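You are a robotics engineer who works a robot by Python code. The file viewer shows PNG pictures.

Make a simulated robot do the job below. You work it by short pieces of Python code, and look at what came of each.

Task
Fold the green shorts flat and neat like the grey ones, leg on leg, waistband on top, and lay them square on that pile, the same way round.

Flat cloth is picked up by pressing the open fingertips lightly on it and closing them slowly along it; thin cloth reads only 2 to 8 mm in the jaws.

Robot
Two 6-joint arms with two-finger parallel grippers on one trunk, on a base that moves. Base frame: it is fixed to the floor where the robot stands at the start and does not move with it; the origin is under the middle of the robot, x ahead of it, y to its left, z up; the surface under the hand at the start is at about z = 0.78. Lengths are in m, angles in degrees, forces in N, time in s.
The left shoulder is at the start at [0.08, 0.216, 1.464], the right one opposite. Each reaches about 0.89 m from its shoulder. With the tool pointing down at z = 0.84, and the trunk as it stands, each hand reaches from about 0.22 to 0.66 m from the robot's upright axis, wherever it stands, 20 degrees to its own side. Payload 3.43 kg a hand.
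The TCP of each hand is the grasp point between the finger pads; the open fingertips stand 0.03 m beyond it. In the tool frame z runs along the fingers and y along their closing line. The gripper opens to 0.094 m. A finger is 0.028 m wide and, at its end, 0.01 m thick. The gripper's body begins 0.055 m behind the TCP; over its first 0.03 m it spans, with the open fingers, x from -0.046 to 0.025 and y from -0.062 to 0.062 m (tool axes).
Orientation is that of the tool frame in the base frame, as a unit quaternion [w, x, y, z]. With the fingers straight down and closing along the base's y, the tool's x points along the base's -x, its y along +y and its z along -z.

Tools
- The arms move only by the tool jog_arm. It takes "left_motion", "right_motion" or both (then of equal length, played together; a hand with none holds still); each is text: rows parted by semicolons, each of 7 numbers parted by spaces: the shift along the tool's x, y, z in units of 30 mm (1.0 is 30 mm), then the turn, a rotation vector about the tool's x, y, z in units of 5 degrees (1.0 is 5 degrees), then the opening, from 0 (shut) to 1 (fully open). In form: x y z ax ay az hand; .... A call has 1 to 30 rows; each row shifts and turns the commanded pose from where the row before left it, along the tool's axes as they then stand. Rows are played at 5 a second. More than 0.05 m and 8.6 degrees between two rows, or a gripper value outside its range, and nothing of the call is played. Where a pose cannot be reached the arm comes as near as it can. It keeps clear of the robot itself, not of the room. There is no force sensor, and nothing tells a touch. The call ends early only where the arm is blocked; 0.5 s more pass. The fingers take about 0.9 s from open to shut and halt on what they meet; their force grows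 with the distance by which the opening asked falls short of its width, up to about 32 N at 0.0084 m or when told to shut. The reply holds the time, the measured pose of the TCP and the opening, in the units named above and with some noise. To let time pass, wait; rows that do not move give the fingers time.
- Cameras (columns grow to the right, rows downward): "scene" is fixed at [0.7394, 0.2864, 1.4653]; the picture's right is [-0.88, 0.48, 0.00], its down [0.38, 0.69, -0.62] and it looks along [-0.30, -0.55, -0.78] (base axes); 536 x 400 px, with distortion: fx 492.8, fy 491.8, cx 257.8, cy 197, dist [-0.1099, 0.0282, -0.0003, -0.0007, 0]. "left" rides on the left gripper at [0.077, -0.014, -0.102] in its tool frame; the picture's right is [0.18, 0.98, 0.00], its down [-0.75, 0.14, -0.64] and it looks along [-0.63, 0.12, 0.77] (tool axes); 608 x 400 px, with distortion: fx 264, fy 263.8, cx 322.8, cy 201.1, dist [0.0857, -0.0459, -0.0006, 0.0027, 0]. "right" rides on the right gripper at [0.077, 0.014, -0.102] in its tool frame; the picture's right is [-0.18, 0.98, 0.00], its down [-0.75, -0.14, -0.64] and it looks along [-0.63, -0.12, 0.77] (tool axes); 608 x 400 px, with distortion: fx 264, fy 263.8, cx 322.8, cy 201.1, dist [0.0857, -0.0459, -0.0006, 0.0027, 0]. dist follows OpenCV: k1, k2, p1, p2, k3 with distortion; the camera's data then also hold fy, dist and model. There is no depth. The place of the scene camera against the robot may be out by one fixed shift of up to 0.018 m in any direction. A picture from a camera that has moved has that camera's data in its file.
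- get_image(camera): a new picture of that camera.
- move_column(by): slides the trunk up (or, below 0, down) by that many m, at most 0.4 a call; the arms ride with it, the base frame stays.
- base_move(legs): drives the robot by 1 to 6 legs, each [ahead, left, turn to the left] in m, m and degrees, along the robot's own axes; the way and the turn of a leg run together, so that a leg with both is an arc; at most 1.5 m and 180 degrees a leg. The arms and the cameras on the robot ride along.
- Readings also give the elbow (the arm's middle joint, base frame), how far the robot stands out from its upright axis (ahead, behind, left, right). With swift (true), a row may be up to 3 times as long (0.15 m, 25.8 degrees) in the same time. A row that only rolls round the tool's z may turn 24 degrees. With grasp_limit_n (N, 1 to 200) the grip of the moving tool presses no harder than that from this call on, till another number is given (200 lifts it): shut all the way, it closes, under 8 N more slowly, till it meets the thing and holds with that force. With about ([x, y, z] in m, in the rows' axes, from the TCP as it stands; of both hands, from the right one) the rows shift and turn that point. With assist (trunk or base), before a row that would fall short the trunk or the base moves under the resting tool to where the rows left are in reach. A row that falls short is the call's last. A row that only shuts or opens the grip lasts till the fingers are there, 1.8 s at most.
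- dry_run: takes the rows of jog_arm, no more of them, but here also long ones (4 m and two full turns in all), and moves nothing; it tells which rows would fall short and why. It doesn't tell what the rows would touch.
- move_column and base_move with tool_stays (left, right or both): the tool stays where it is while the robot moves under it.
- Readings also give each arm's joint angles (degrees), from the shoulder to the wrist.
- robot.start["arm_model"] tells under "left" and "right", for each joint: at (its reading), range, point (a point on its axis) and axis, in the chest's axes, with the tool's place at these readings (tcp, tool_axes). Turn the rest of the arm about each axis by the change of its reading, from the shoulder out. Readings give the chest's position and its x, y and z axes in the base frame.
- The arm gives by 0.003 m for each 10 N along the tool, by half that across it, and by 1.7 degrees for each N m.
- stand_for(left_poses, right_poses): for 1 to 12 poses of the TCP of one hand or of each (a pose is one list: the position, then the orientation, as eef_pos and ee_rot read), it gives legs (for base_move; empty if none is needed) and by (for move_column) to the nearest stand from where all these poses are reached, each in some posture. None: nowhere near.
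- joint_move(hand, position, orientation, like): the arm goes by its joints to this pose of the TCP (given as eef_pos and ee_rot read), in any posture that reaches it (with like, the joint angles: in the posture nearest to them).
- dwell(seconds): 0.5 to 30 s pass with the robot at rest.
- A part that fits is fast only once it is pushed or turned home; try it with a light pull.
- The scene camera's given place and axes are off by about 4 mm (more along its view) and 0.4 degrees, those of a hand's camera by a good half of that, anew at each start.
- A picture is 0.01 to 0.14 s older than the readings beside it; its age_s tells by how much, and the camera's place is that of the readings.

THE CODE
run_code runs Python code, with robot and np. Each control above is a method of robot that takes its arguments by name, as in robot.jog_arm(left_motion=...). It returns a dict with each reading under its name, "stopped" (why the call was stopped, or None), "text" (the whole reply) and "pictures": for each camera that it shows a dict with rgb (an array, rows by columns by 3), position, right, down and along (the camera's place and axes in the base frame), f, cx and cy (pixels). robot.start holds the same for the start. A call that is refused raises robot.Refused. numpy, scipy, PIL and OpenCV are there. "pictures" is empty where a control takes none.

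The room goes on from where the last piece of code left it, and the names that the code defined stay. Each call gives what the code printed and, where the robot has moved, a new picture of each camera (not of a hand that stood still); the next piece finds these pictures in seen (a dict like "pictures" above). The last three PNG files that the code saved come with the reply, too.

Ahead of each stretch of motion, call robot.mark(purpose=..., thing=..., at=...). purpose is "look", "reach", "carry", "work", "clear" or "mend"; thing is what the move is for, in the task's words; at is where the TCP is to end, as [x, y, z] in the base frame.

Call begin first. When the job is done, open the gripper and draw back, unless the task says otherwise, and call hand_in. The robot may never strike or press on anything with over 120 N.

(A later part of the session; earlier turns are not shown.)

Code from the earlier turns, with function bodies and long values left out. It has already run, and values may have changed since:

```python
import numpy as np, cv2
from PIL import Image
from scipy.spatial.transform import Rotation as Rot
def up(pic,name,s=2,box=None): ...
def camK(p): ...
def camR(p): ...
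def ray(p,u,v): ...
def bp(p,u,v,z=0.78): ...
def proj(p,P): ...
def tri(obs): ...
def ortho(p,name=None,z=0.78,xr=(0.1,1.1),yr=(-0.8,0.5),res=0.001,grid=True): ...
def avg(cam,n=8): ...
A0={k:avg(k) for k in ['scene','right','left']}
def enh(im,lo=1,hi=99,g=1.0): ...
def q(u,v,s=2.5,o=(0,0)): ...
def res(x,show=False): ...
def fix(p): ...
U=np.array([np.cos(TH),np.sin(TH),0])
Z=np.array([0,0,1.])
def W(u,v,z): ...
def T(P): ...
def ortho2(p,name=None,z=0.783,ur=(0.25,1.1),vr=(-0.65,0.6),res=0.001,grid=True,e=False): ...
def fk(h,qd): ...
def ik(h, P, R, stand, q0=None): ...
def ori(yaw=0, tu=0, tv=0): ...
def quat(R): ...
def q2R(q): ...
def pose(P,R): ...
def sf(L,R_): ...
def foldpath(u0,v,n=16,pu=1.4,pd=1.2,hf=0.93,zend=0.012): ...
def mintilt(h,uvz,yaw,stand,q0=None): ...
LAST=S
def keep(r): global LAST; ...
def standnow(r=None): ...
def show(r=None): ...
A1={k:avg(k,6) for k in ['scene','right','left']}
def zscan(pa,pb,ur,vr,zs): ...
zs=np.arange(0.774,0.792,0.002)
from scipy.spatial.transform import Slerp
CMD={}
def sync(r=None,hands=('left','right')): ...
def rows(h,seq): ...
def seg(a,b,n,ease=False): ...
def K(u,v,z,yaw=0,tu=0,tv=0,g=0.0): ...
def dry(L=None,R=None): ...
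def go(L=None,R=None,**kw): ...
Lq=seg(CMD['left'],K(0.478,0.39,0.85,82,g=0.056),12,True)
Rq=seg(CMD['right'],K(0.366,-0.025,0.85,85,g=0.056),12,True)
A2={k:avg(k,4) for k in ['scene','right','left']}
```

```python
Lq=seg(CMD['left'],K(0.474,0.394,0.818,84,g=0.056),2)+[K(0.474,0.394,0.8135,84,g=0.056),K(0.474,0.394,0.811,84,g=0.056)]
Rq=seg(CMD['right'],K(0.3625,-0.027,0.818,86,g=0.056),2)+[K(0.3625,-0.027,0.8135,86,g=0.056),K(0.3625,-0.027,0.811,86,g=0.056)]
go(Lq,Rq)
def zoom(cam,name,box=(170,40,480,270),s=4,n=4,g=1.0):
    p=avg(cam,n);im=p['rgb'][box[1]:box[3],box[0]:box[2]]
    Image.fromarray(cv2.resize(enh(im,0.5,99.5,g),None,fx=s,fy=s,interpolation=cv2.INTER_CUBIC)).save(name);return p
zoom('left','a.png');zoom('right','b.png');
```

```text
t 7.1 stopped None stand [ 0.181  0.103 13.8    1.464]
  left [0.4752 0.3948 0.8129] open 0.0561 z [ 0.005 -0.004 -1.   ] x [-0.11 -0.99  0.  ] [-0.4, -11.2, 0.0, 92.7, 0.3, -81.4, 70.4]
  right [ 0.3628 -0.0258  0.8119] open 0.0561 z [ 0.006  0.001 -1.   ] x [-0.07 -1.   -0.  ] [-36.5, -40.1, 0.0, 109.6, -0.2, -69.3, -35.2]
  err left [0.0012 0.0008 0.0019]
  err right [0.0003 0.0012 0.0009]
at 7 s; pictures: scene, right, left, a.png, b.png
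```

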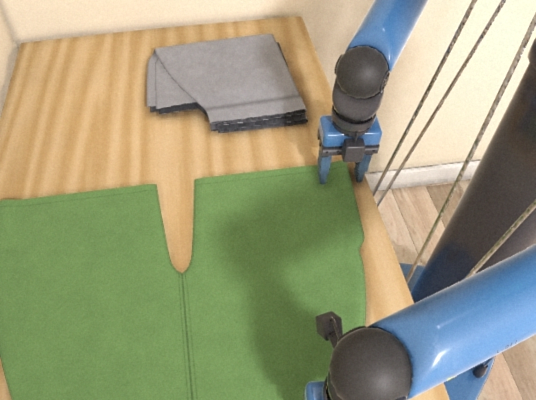

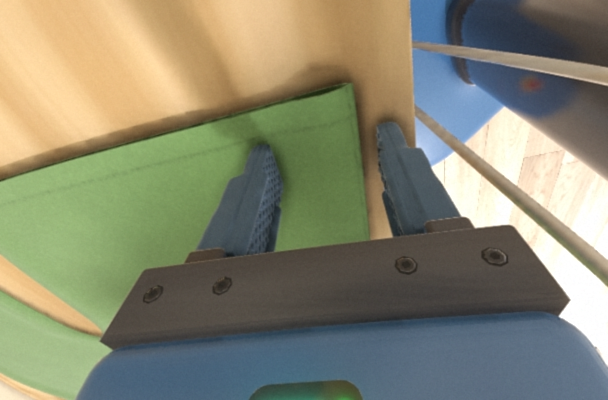

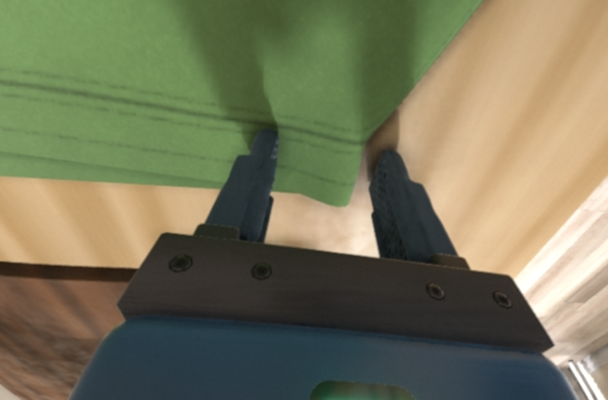

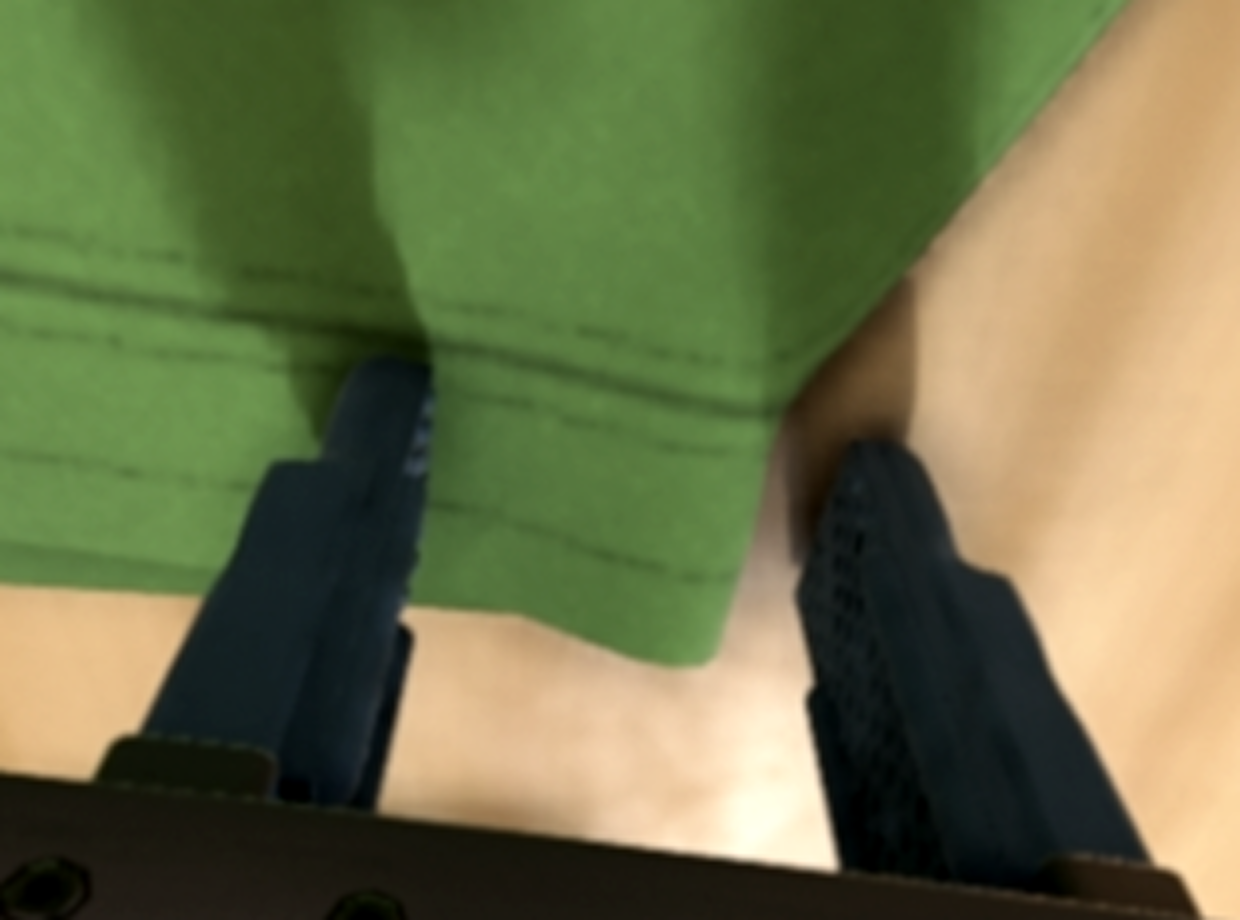

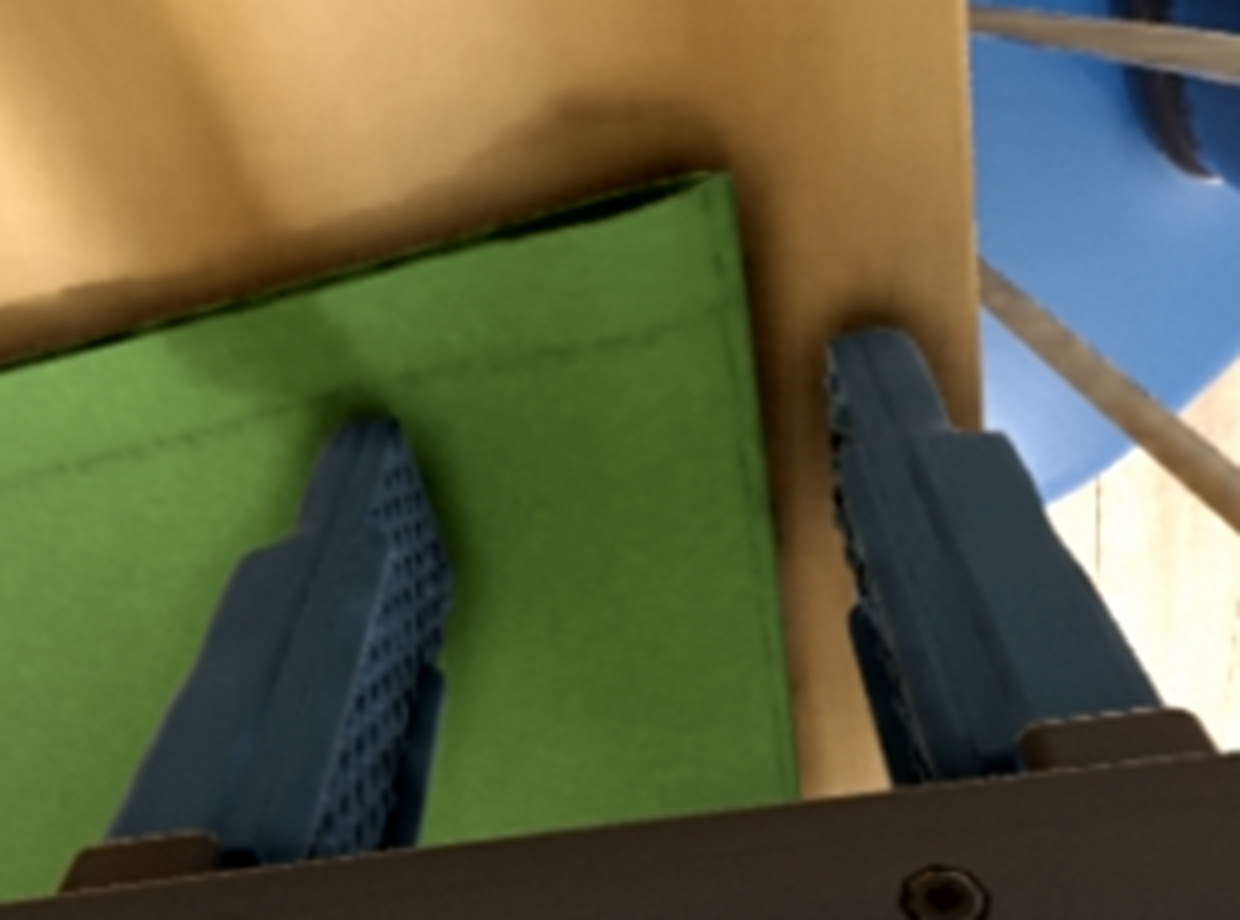

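```python
def closeseq(h,dirv,n=9,frac=1.0,dz=0.0,gend=0.005):
    P,R,g=CMD[h];o=[]
    gs=list(np.linspace(g,gend,n+1)[1:])+[0.0]
    sh=[0]+list(np.linspace(0,(g-gend)/2*frac,n+1)[1:])
    for gi,si in zip(gs,sh): o.append((P+dirv*si+Z*dz,R,gi))
    return o
dl=CMD['left'][1][:,1];dl=dl*np.sign(dl@U);dr=CMD['right'][1][:,1];dr=dr*np.sign(dr@U)
robot.mark(purpose='reach',thing='green shorts',at=list(CMD['right'][0]+dr*0.024))
Lq=closeseq('left',dl,frac=0.9);Rq=closeseq('right',dr,frac=0.9,dz=-0.0007)
go(Lq+[Lq[-1]],Rq+[Rq[-1]])
zoom('left','a.png');zoom('right','b.png');
```

```text
t 10.3 stopped None stand [ 0.181  0.103 13.8    1.463]
  left [0.4976 0.3919 0.8136] open 0.0087 z [ 0.002  0.003 -1.   ] x [-0.11 -0.99 -0.  ] [-2.3, -7.9, 0.0, 89.8, -0.1, -81.9, 72.3]
  right [ 0.3862 -0.027   0.812 ] open 0.0102 z [ 0.001  0.004 -1.   ] x [-0.07 -1.   -0.  ] [-24.3, -37.9, 0.0, 109.0, 0.2, -71.0, -47.9]
  err left [0.0007 0.0003 0.0026]
  err right [0.0008 0.0016 0.0017]
at 10 s; pictures: scene, right, left, a.png, b.png
```

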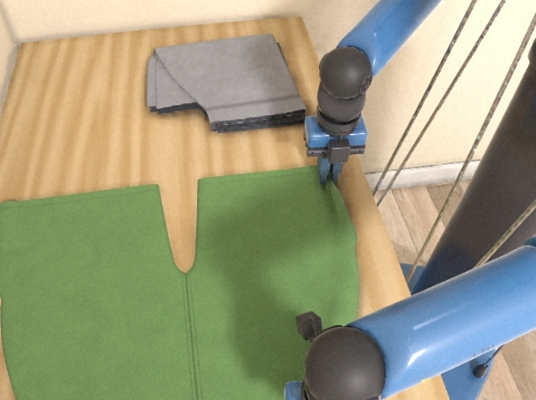

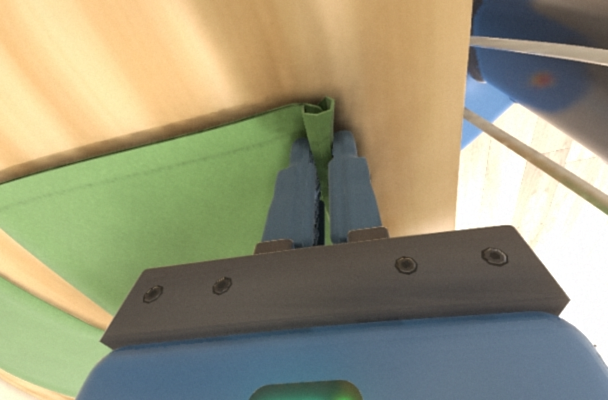

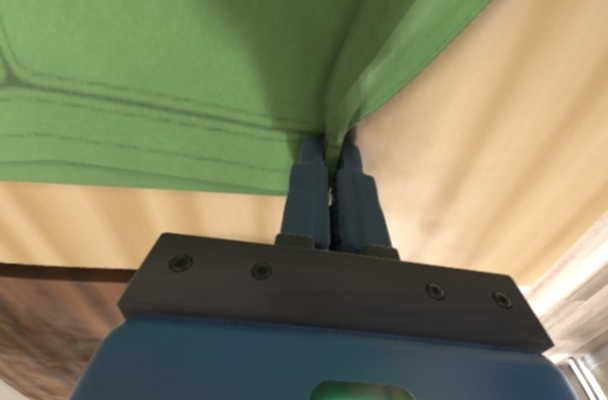

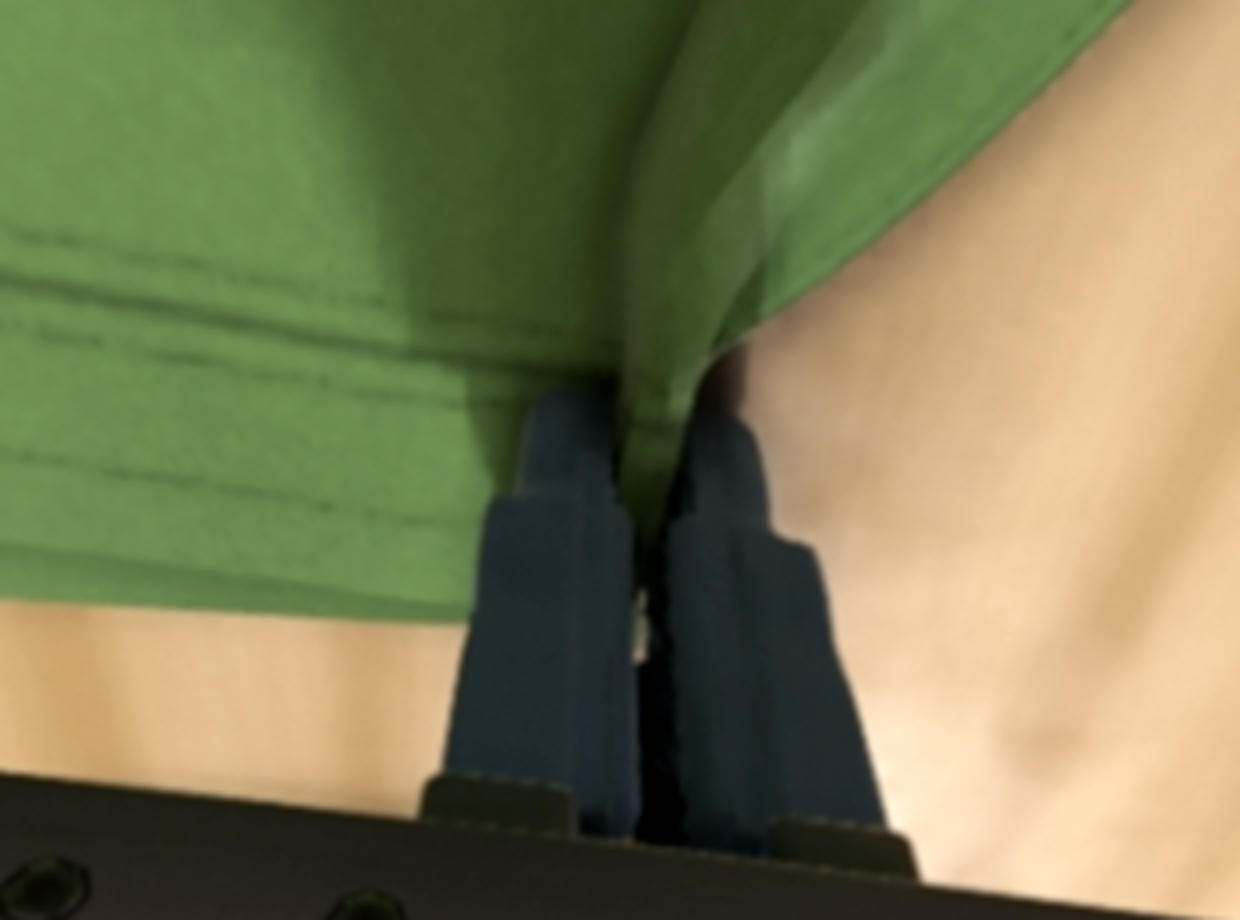

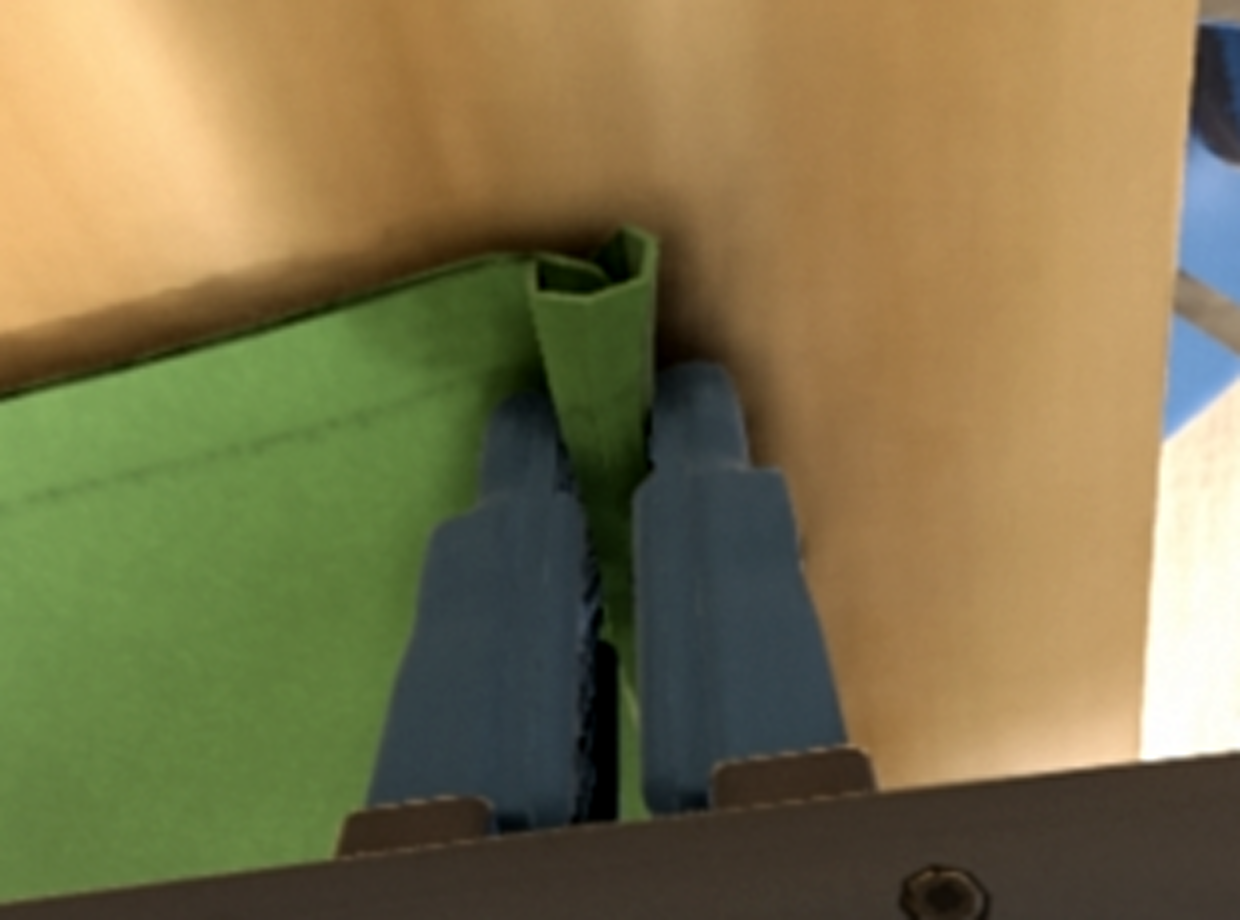

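```python
A3={k:avg(k,4) for k in ['scene','right','left']}
ortho2(A3['scene'],'a.png',ur=(0.3,1.0),vr=(-0.15,0.4),res=0.0006)
ortho2(A3['left'],'b.png',ur=(0.4,0.9),vr=(0.25,0.55),res=0.0005)
st=standnow()
for cz in [1.463,1.30]:
  for h,pa in [('right',foldpath(0.391,-0.027,10)),('left',foldpath(0.50,0.392,10))]:
    o=[mintilt(h,p,90,(*st[:3],cz))[0] for p in pa];print(cz,h,o)
```

```text
1.463 right [0, 0, 0, 5, 15, 15, 10, 0, 0, 0, 45]
1.463 left [0, 0, 0, 0, 0, 0, 0, 0, 0, 5, 35]
1.3 right [0, 50, None, None, None, None, 40, 30, 15, 0, 0]
1.3 left [0, 10, 15, 20, 25, 25, 20, 10, 0, 0, 0]
at 10 s; pictures: a.png, b.png
```

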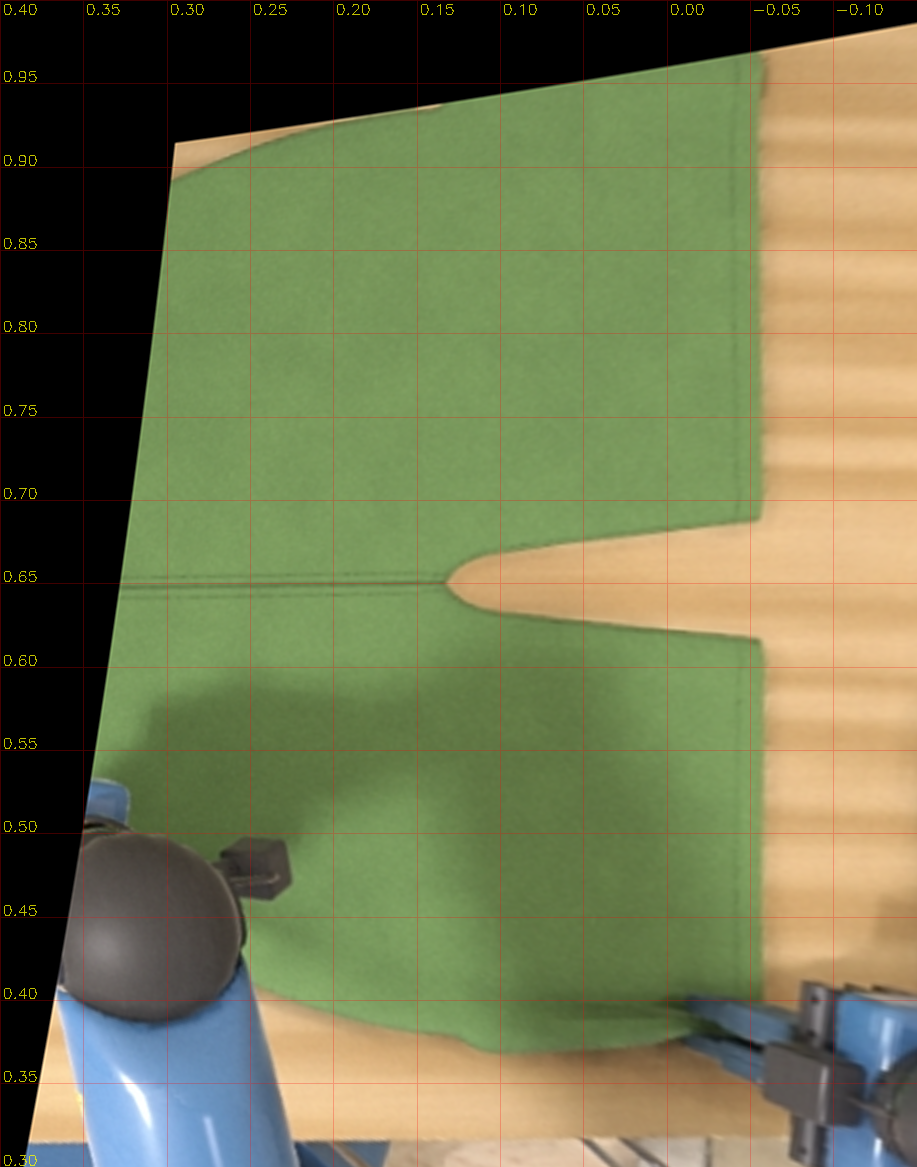

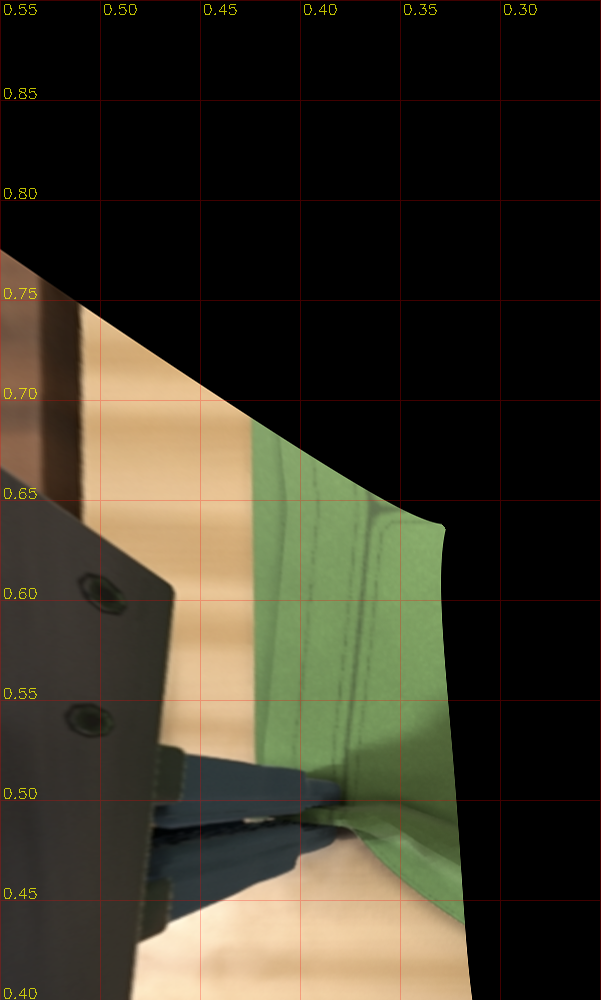

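```python
def KT(u,v,h,yaw=0,tu=0,tv=0,g=0.0):
    R=ori(yaw,tu,tv);return (W(u,v,0.78+h)-R[:,2]*0.03,R,g)
FP={'right':dict(a=(0.3862,-0.027),b=(0.918,-0.020),yaw=(86,94),tilt=20),'left':dict(a=(0.4976,0.392),b=(0.793,0.395),yaw=(84,96),tilt=10)}
def fp(h,th,hf=0.92,pu=1.35,pd=1.25,h0=0.002,h1=0.014):
    # th 0..1 along the fold
    f=FP[h];a=np.array(f['a']);b=np.array(f['b']);Rr=np.linalg.norm(b-a)/2
    c,s_=-np.cos(np.pi*th),np.sin(np.pi*th);p=pu if th<0.5 else pd
    n=(abs(c)**p+abs(s_)**p)**(1/p);c/=n;s_/=n
    xy=(a+b)/2+(b-a)/2*c
    return KT(xy[0],xy[1],hf*Rr*s_+h0+(h1-h0)*th**2,f['yaw'][0]+(f['yaw'][1]-f['yaw'][0])*th,f['tilt']*np.sin(np.pi*th)**1.5)
ths=np.r_[0.012,0.035,np.linspace(0.07,0.5,14)]
Lq=[fp('left',t) for t in ths];Rq=[fp('right',t) for t in ths]
r=dry(Lq,Rq)
if 'every row' in r['text']:
    robot.mark(purpose='work',thing='green shorts',at=list(Rq[-1][0]))
    go(Lq,Rq)
    up(avg('scene',4),'a.png',2.5);up(avg('right',4),'b.png',2);up(avg('left',4),'c.png',2)
```

```text
every row is in reach
t 14.1 stopped None stand [ 0.181  0.103 13.8    1.463]
  left [0.6417 0.3946 0.9494] open 0.0057 z [ 0.175 -0.003 -0.985] x [ 0. -1.  0.] [-4.9, 7.7, 0.0, 96.6, 1.8, -94.2, 81.3]
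  right [ 0.6439 -0.0222  1.0577] open 0.0102 z [ 0.343 -0.    -0.939] x [-0. -1.  0.] [0.1, -7.9, 0.0, 132.7, -4.8, -105.2, -78.3]
  err left [ 0.0017  0.0011 -0.001 ]
  err right [ 0.0021  0.0013 -0.0001]
at 16 s; pictures: scene, right, left, a.png, b.png, c.png
```

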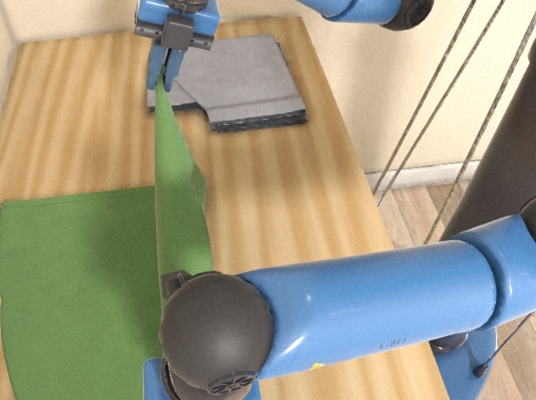

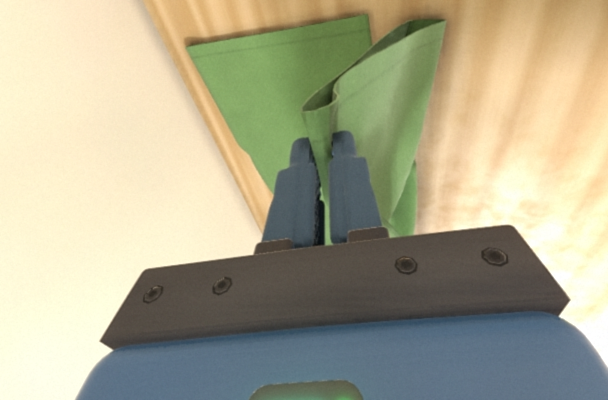

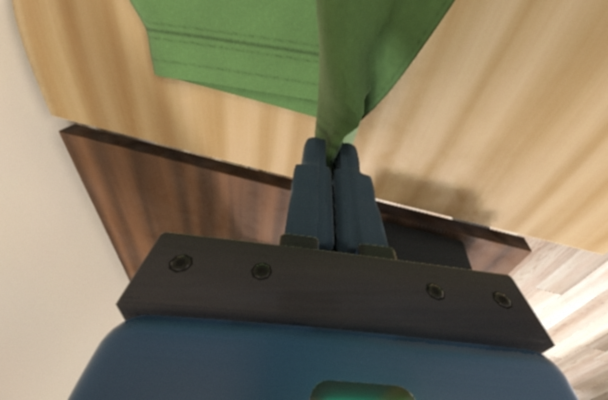

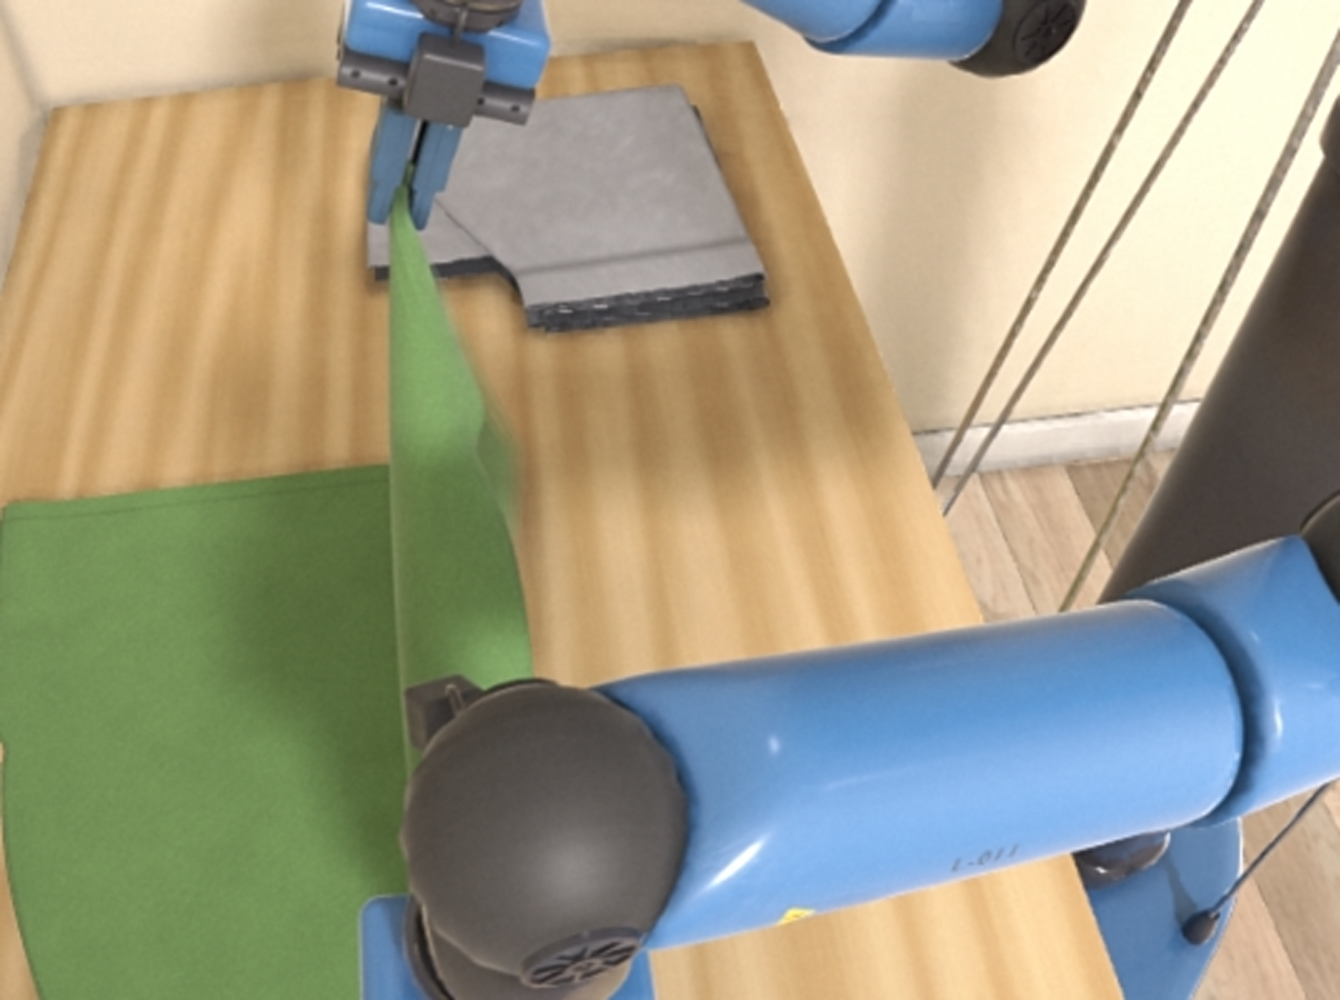

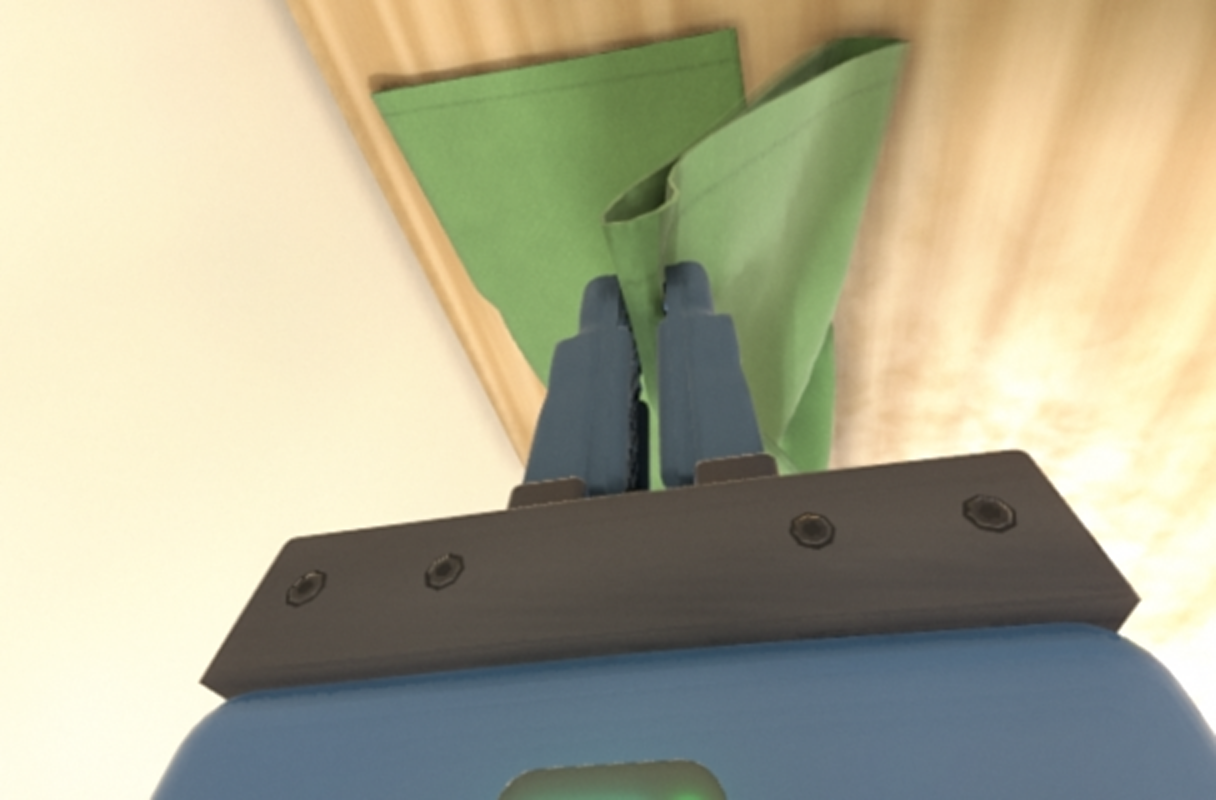

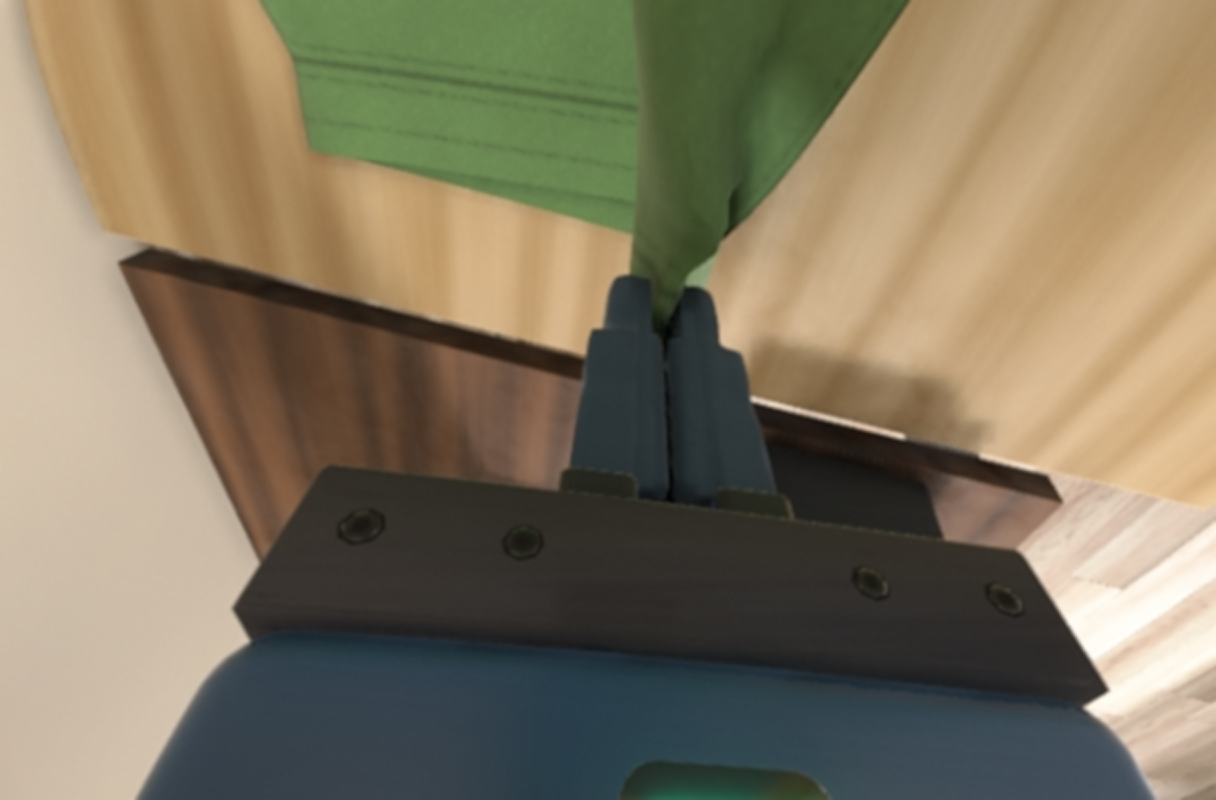

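```python
st=standnow()
for cz in [1.463,1.36,1.34,1.32]:
    for h in ['right','left']:
        o=[]
        for t in [0.7,0.75,0.8,0.85,0.9,0.95,1.0]:
            P,R,_=fp(h,t);qq,e,a,_p=ik(h,P,R,(*st[:3],cz));o.append('%d/%d%s'%(qq[3],qq[5],'' if e<0.001 and a<0.5 else '!'))
        print(cz,h,o)
print([T(fp('right',t)[0]).round(3) for t in [0.7,0.75,0.8,0.85,0.9,0.95,1.0]])
ortho2(avg('right',3),'a.png',ur=(0.55,1.05),vr=(-0.15,0.25),res=0.0005);ortho2(avg('left',3),'b.png',ur=(0.55,1.05),vr=(0.25,0.55),res=0.0005);
```

```text
1.463 right ['97/-93', '87/-91', '75/-87', '60/-82', '37/-73', '12/-53!', '12/-41!']
1.463 left ['70/-84', '62/-81', '53/-78', '40/-72', '12/-58!', '12/-52!', '12/-45!']
1.36 right ['109/-111', '100/-108', '90/-105', '78/-100', '64/-95', '44/-85', '12/-64!']
1.36 left ['87/-102', '81/-100', '74/-97', '66/-94', '57/-90', '45/-85', '30/-76']
1.34 right ['111/-114', '102/-111', '92/-108', '80/-104', '67/-98', '49/-89', '12/-69!']
1.34 left ['89/-105', '83/-103', '77/-101', '69/-98', '61/-94', '50/-89', '38/-82']
1.32 right ['114/-114!', '103/-114', '94/-111', '83/-107', '70/-101', '53/-93', '28/-79']
1.32 left ['91/-108', '86/-106', '79/-104', '72/-101', '64/-98', '55/-93', '44/-87']
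[array([ 0.773, -0.022,  0.979]), array([ 0.799, -0.021,  0.959]), array([ 0.824, -0.021,  0.937]), array([ 0.849, -0.021,  0.914]), array([ 0.873, -0.021,  0.888]), array([ 0.898, -0.02 ,  0.859]), array([ 0.918, -0.02 ,  0.824])]
at 16 s; pictures: a.png, b.png
```

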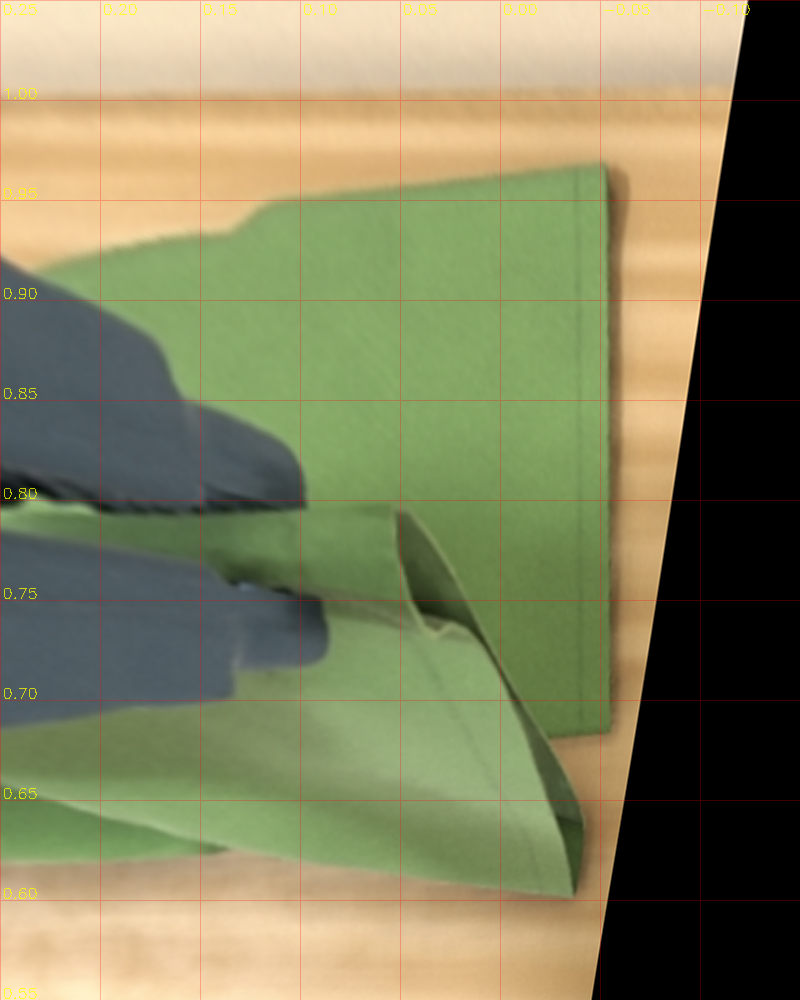

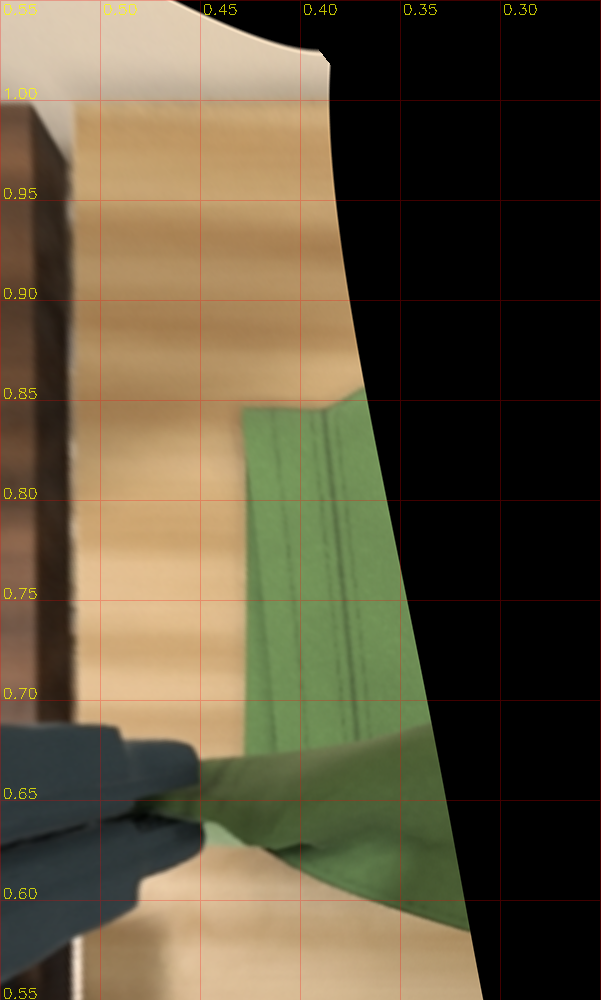

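```python
ths=np.linspace(0.5,0.8,11)[1:]
Lq=[fp('left',t) for t in ths];Rq=[fp('right',t) for t in ths]
robot.mark(purpose='work',thing='green shorts',at=list(Rq[-1][0]))
r=go(Lq,Rq)
if not r['stopped']:
    r=keep(robot.move_column(by=-0.155,tool_stays='both'));show()
up(avg('scene',3),'a.png',2.5);up(avg('right',3),'b.png',2);up(avg('left',3),'c.png',2)
```

```text
t 18.1 stopped None stand [ 0.181  0.103 13.8    1.463]
  left [0.7425 0.3951 0.8843] open 0.006 z [ 0.077 -0.003 -0.997] x [ 0.06 -1.    0.01] [-6.9, 29.7, 0.0, 52.8, 0.7, -78.2, 86.5]
  right [ 0.8251 -0.0204  0.9364] open 0.0102 z [ 0.157 -0.002 -0.988] x [ 0.04 -1.    0.01] [6.0, 21.1, 0.0, 75.6, -1.4, -87.8, -84.4]
  err left [ 0.0016  0.0006 -0.0008]
  err right [ 0.0013  0.0007 -0.0008]
t 20.9 stopped None stand [ 0.181  0.103 13.8    1.311]
  left [0.7421 0.3951 0.8848] open 0.006 z [ 0.077 -0.003 -0.997] x [ 0.06 -1.    0.01] [-6.9, 29.5, 0.0, 80.8, 0.7, -105.9, 86.8]
  right [ 0.8257 -0.0203  0.9378] open 0.0102 z [ 0.157 -0.002 -0.988] x [ 0.04 -1.    0.01] [6.0, 26.8, 0.0, 95.1, -1.5, -112.9, -85.0]
at 21 s; pictures: scene, right, left, a.png, b.png, c.png
```

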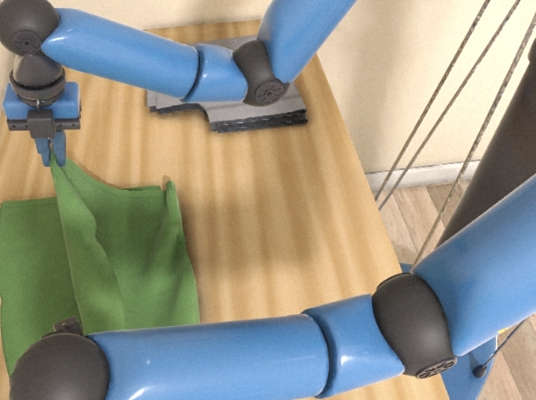

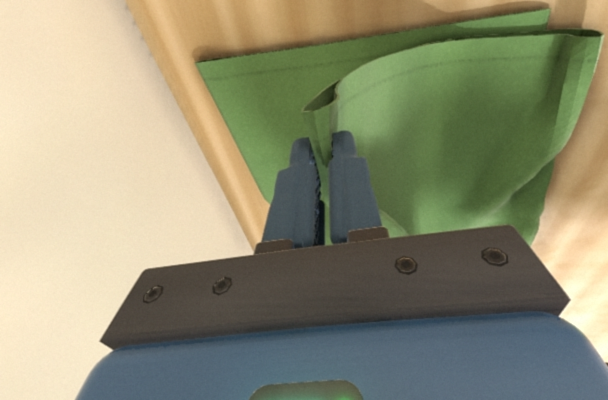

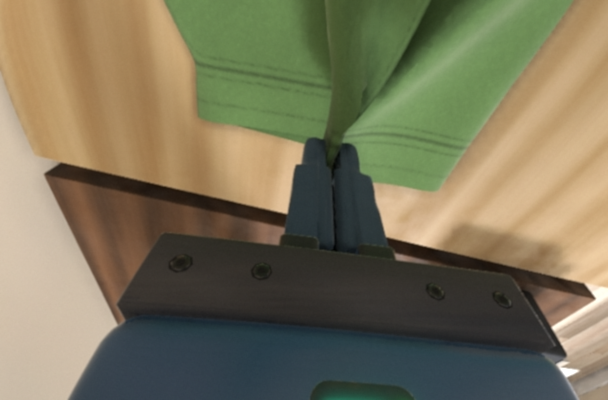

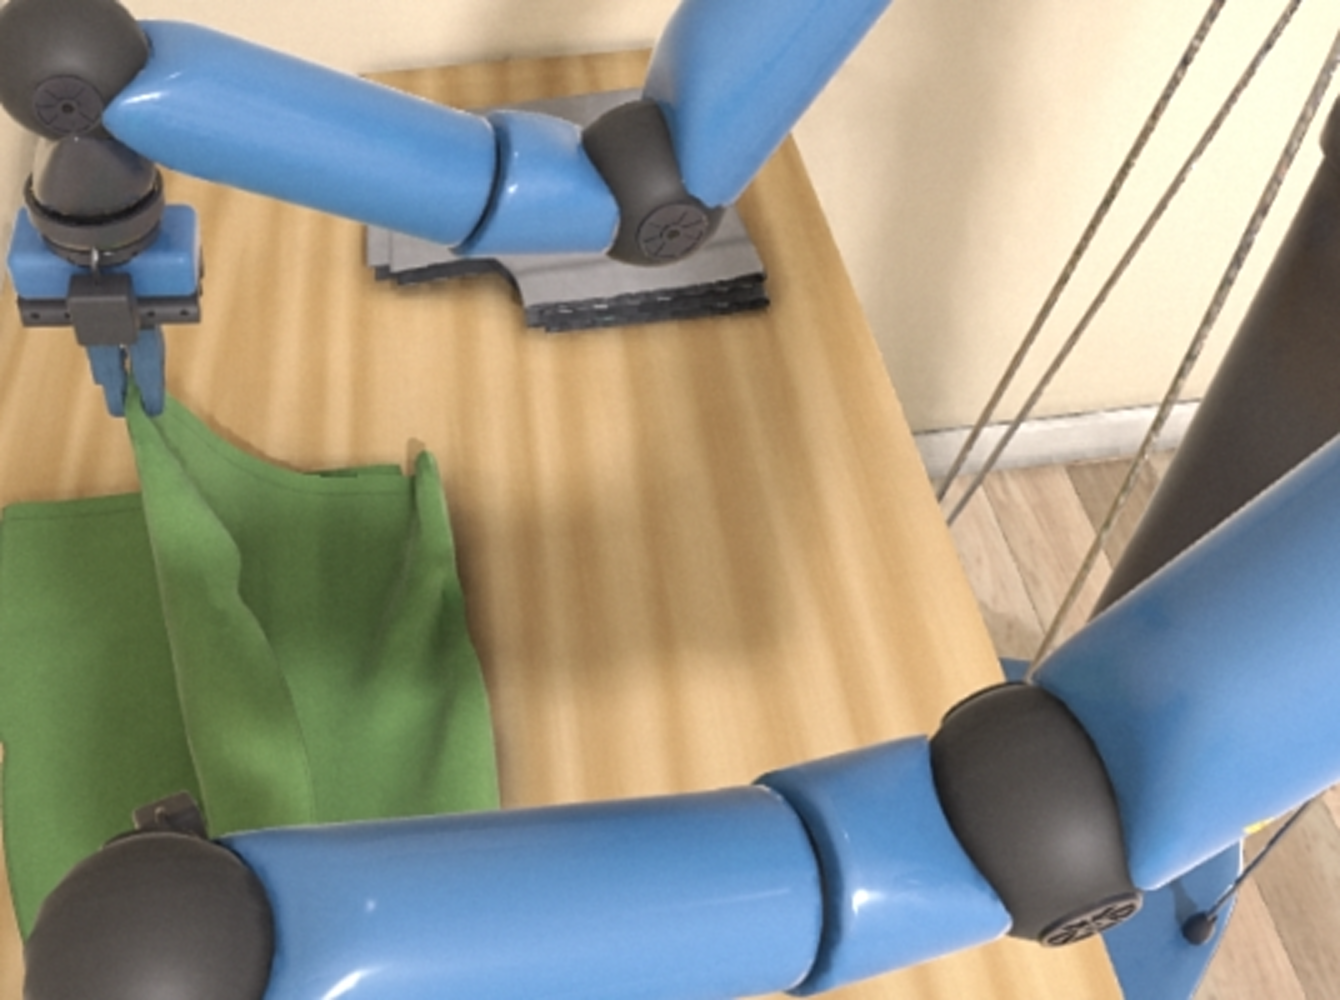

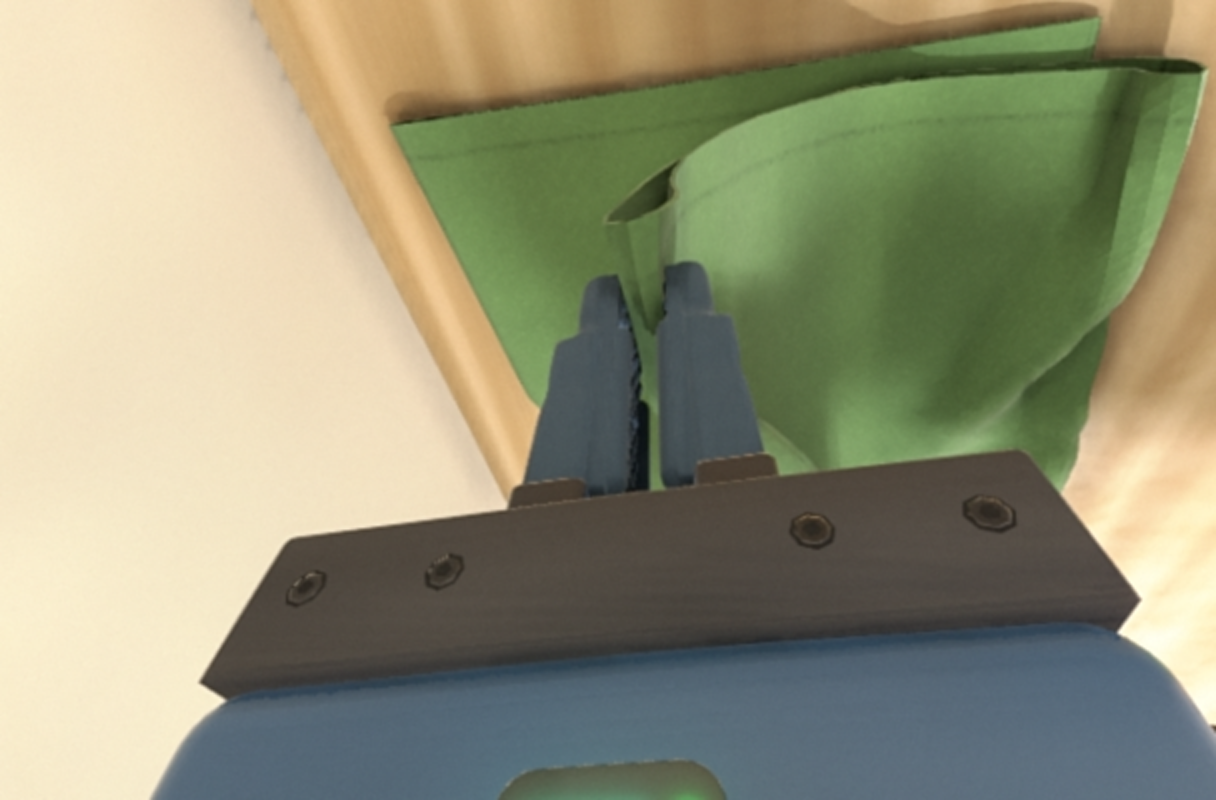

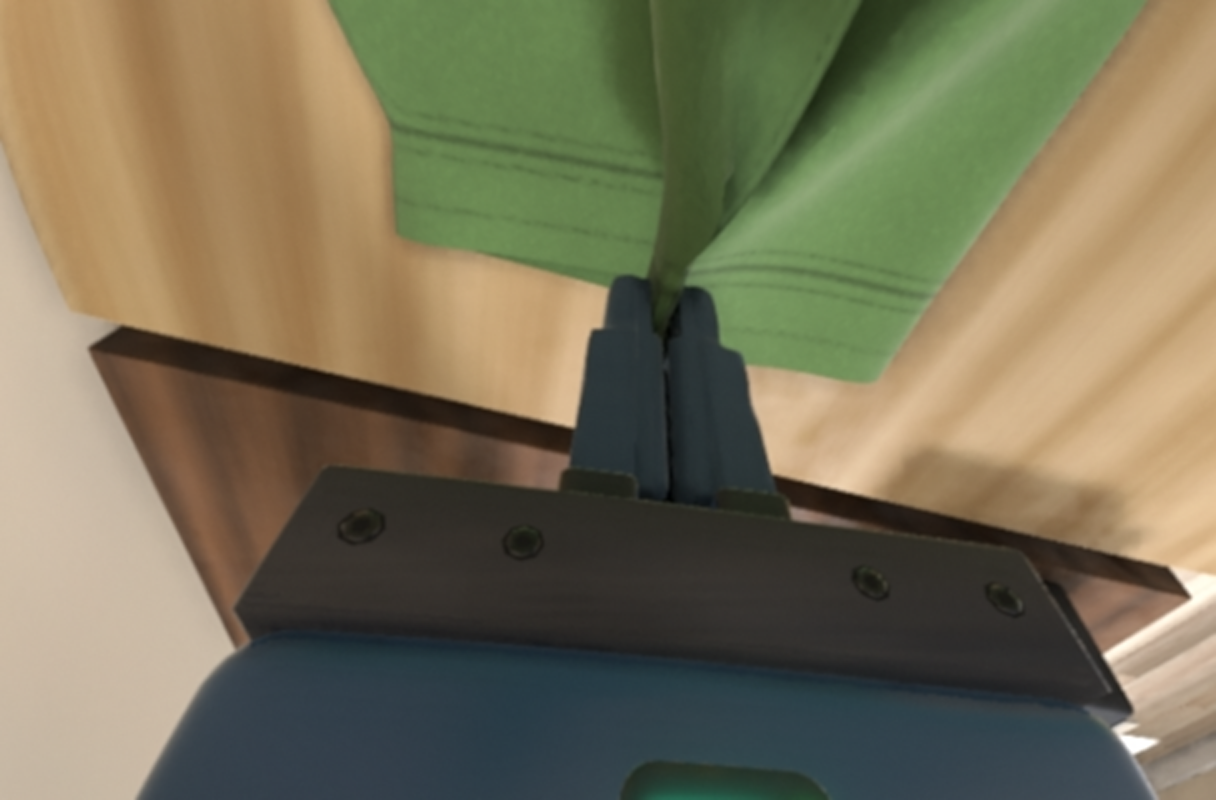

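```python
sync()
FP['right']['b']=(0.926,-0.022);FP['left']['b']=(0.797,0.396)
ths=np.linspace(0.8,0.975,7)[1:]
Lq=[fp('left',t) for t in ths]+[KT(0.797,0.396,0.02,96)];Rq=[fp('right',t) for t in ths]+[KT(0.926,-0.022,0.02,94)]
r=dry(Lq,Rq)
if 'every row' in r['text']:
    robot.mark(purpose='work',thing='green shorts',at=list(Rq[-1][0]))
    go(Lq,Rq)
    A4={k:avg(k,3) for k in ['scene','right','left']}
    up(A4['scene'],'a.png',2.5);up(A4['right'],'b.png',2);up(A4['left'],'c.png',2)
```

```text
every row is in reach
t 23.0 stopped None stand [ 0.181  0.103 13.8    1.309]
  left [0.797  0.3957 0.8304] open 0.006 z [-0.001  0.003 -1.   ] x [ 0.11 -0.99 -0.  ] [-7.8, 42.8, 0.0, 48.0, -0.2, -90.7, 89.9]
  right [ 0.9257 -0.0224  0.8288] open 0.0102 z [-0.002  0.004 -1.   ] x [ 0.07 -1.   -0.  ] [8.0, 51.5, 0.0, 30.9, 0.2, -82.5, -87.9]
  err left [ 0.     -0.0003  0.0004]
  err right [-0.0003 -0.0004 -0.0012]
at 23 s; pictures: scene, right, left, a.png, b.png, c.png
```

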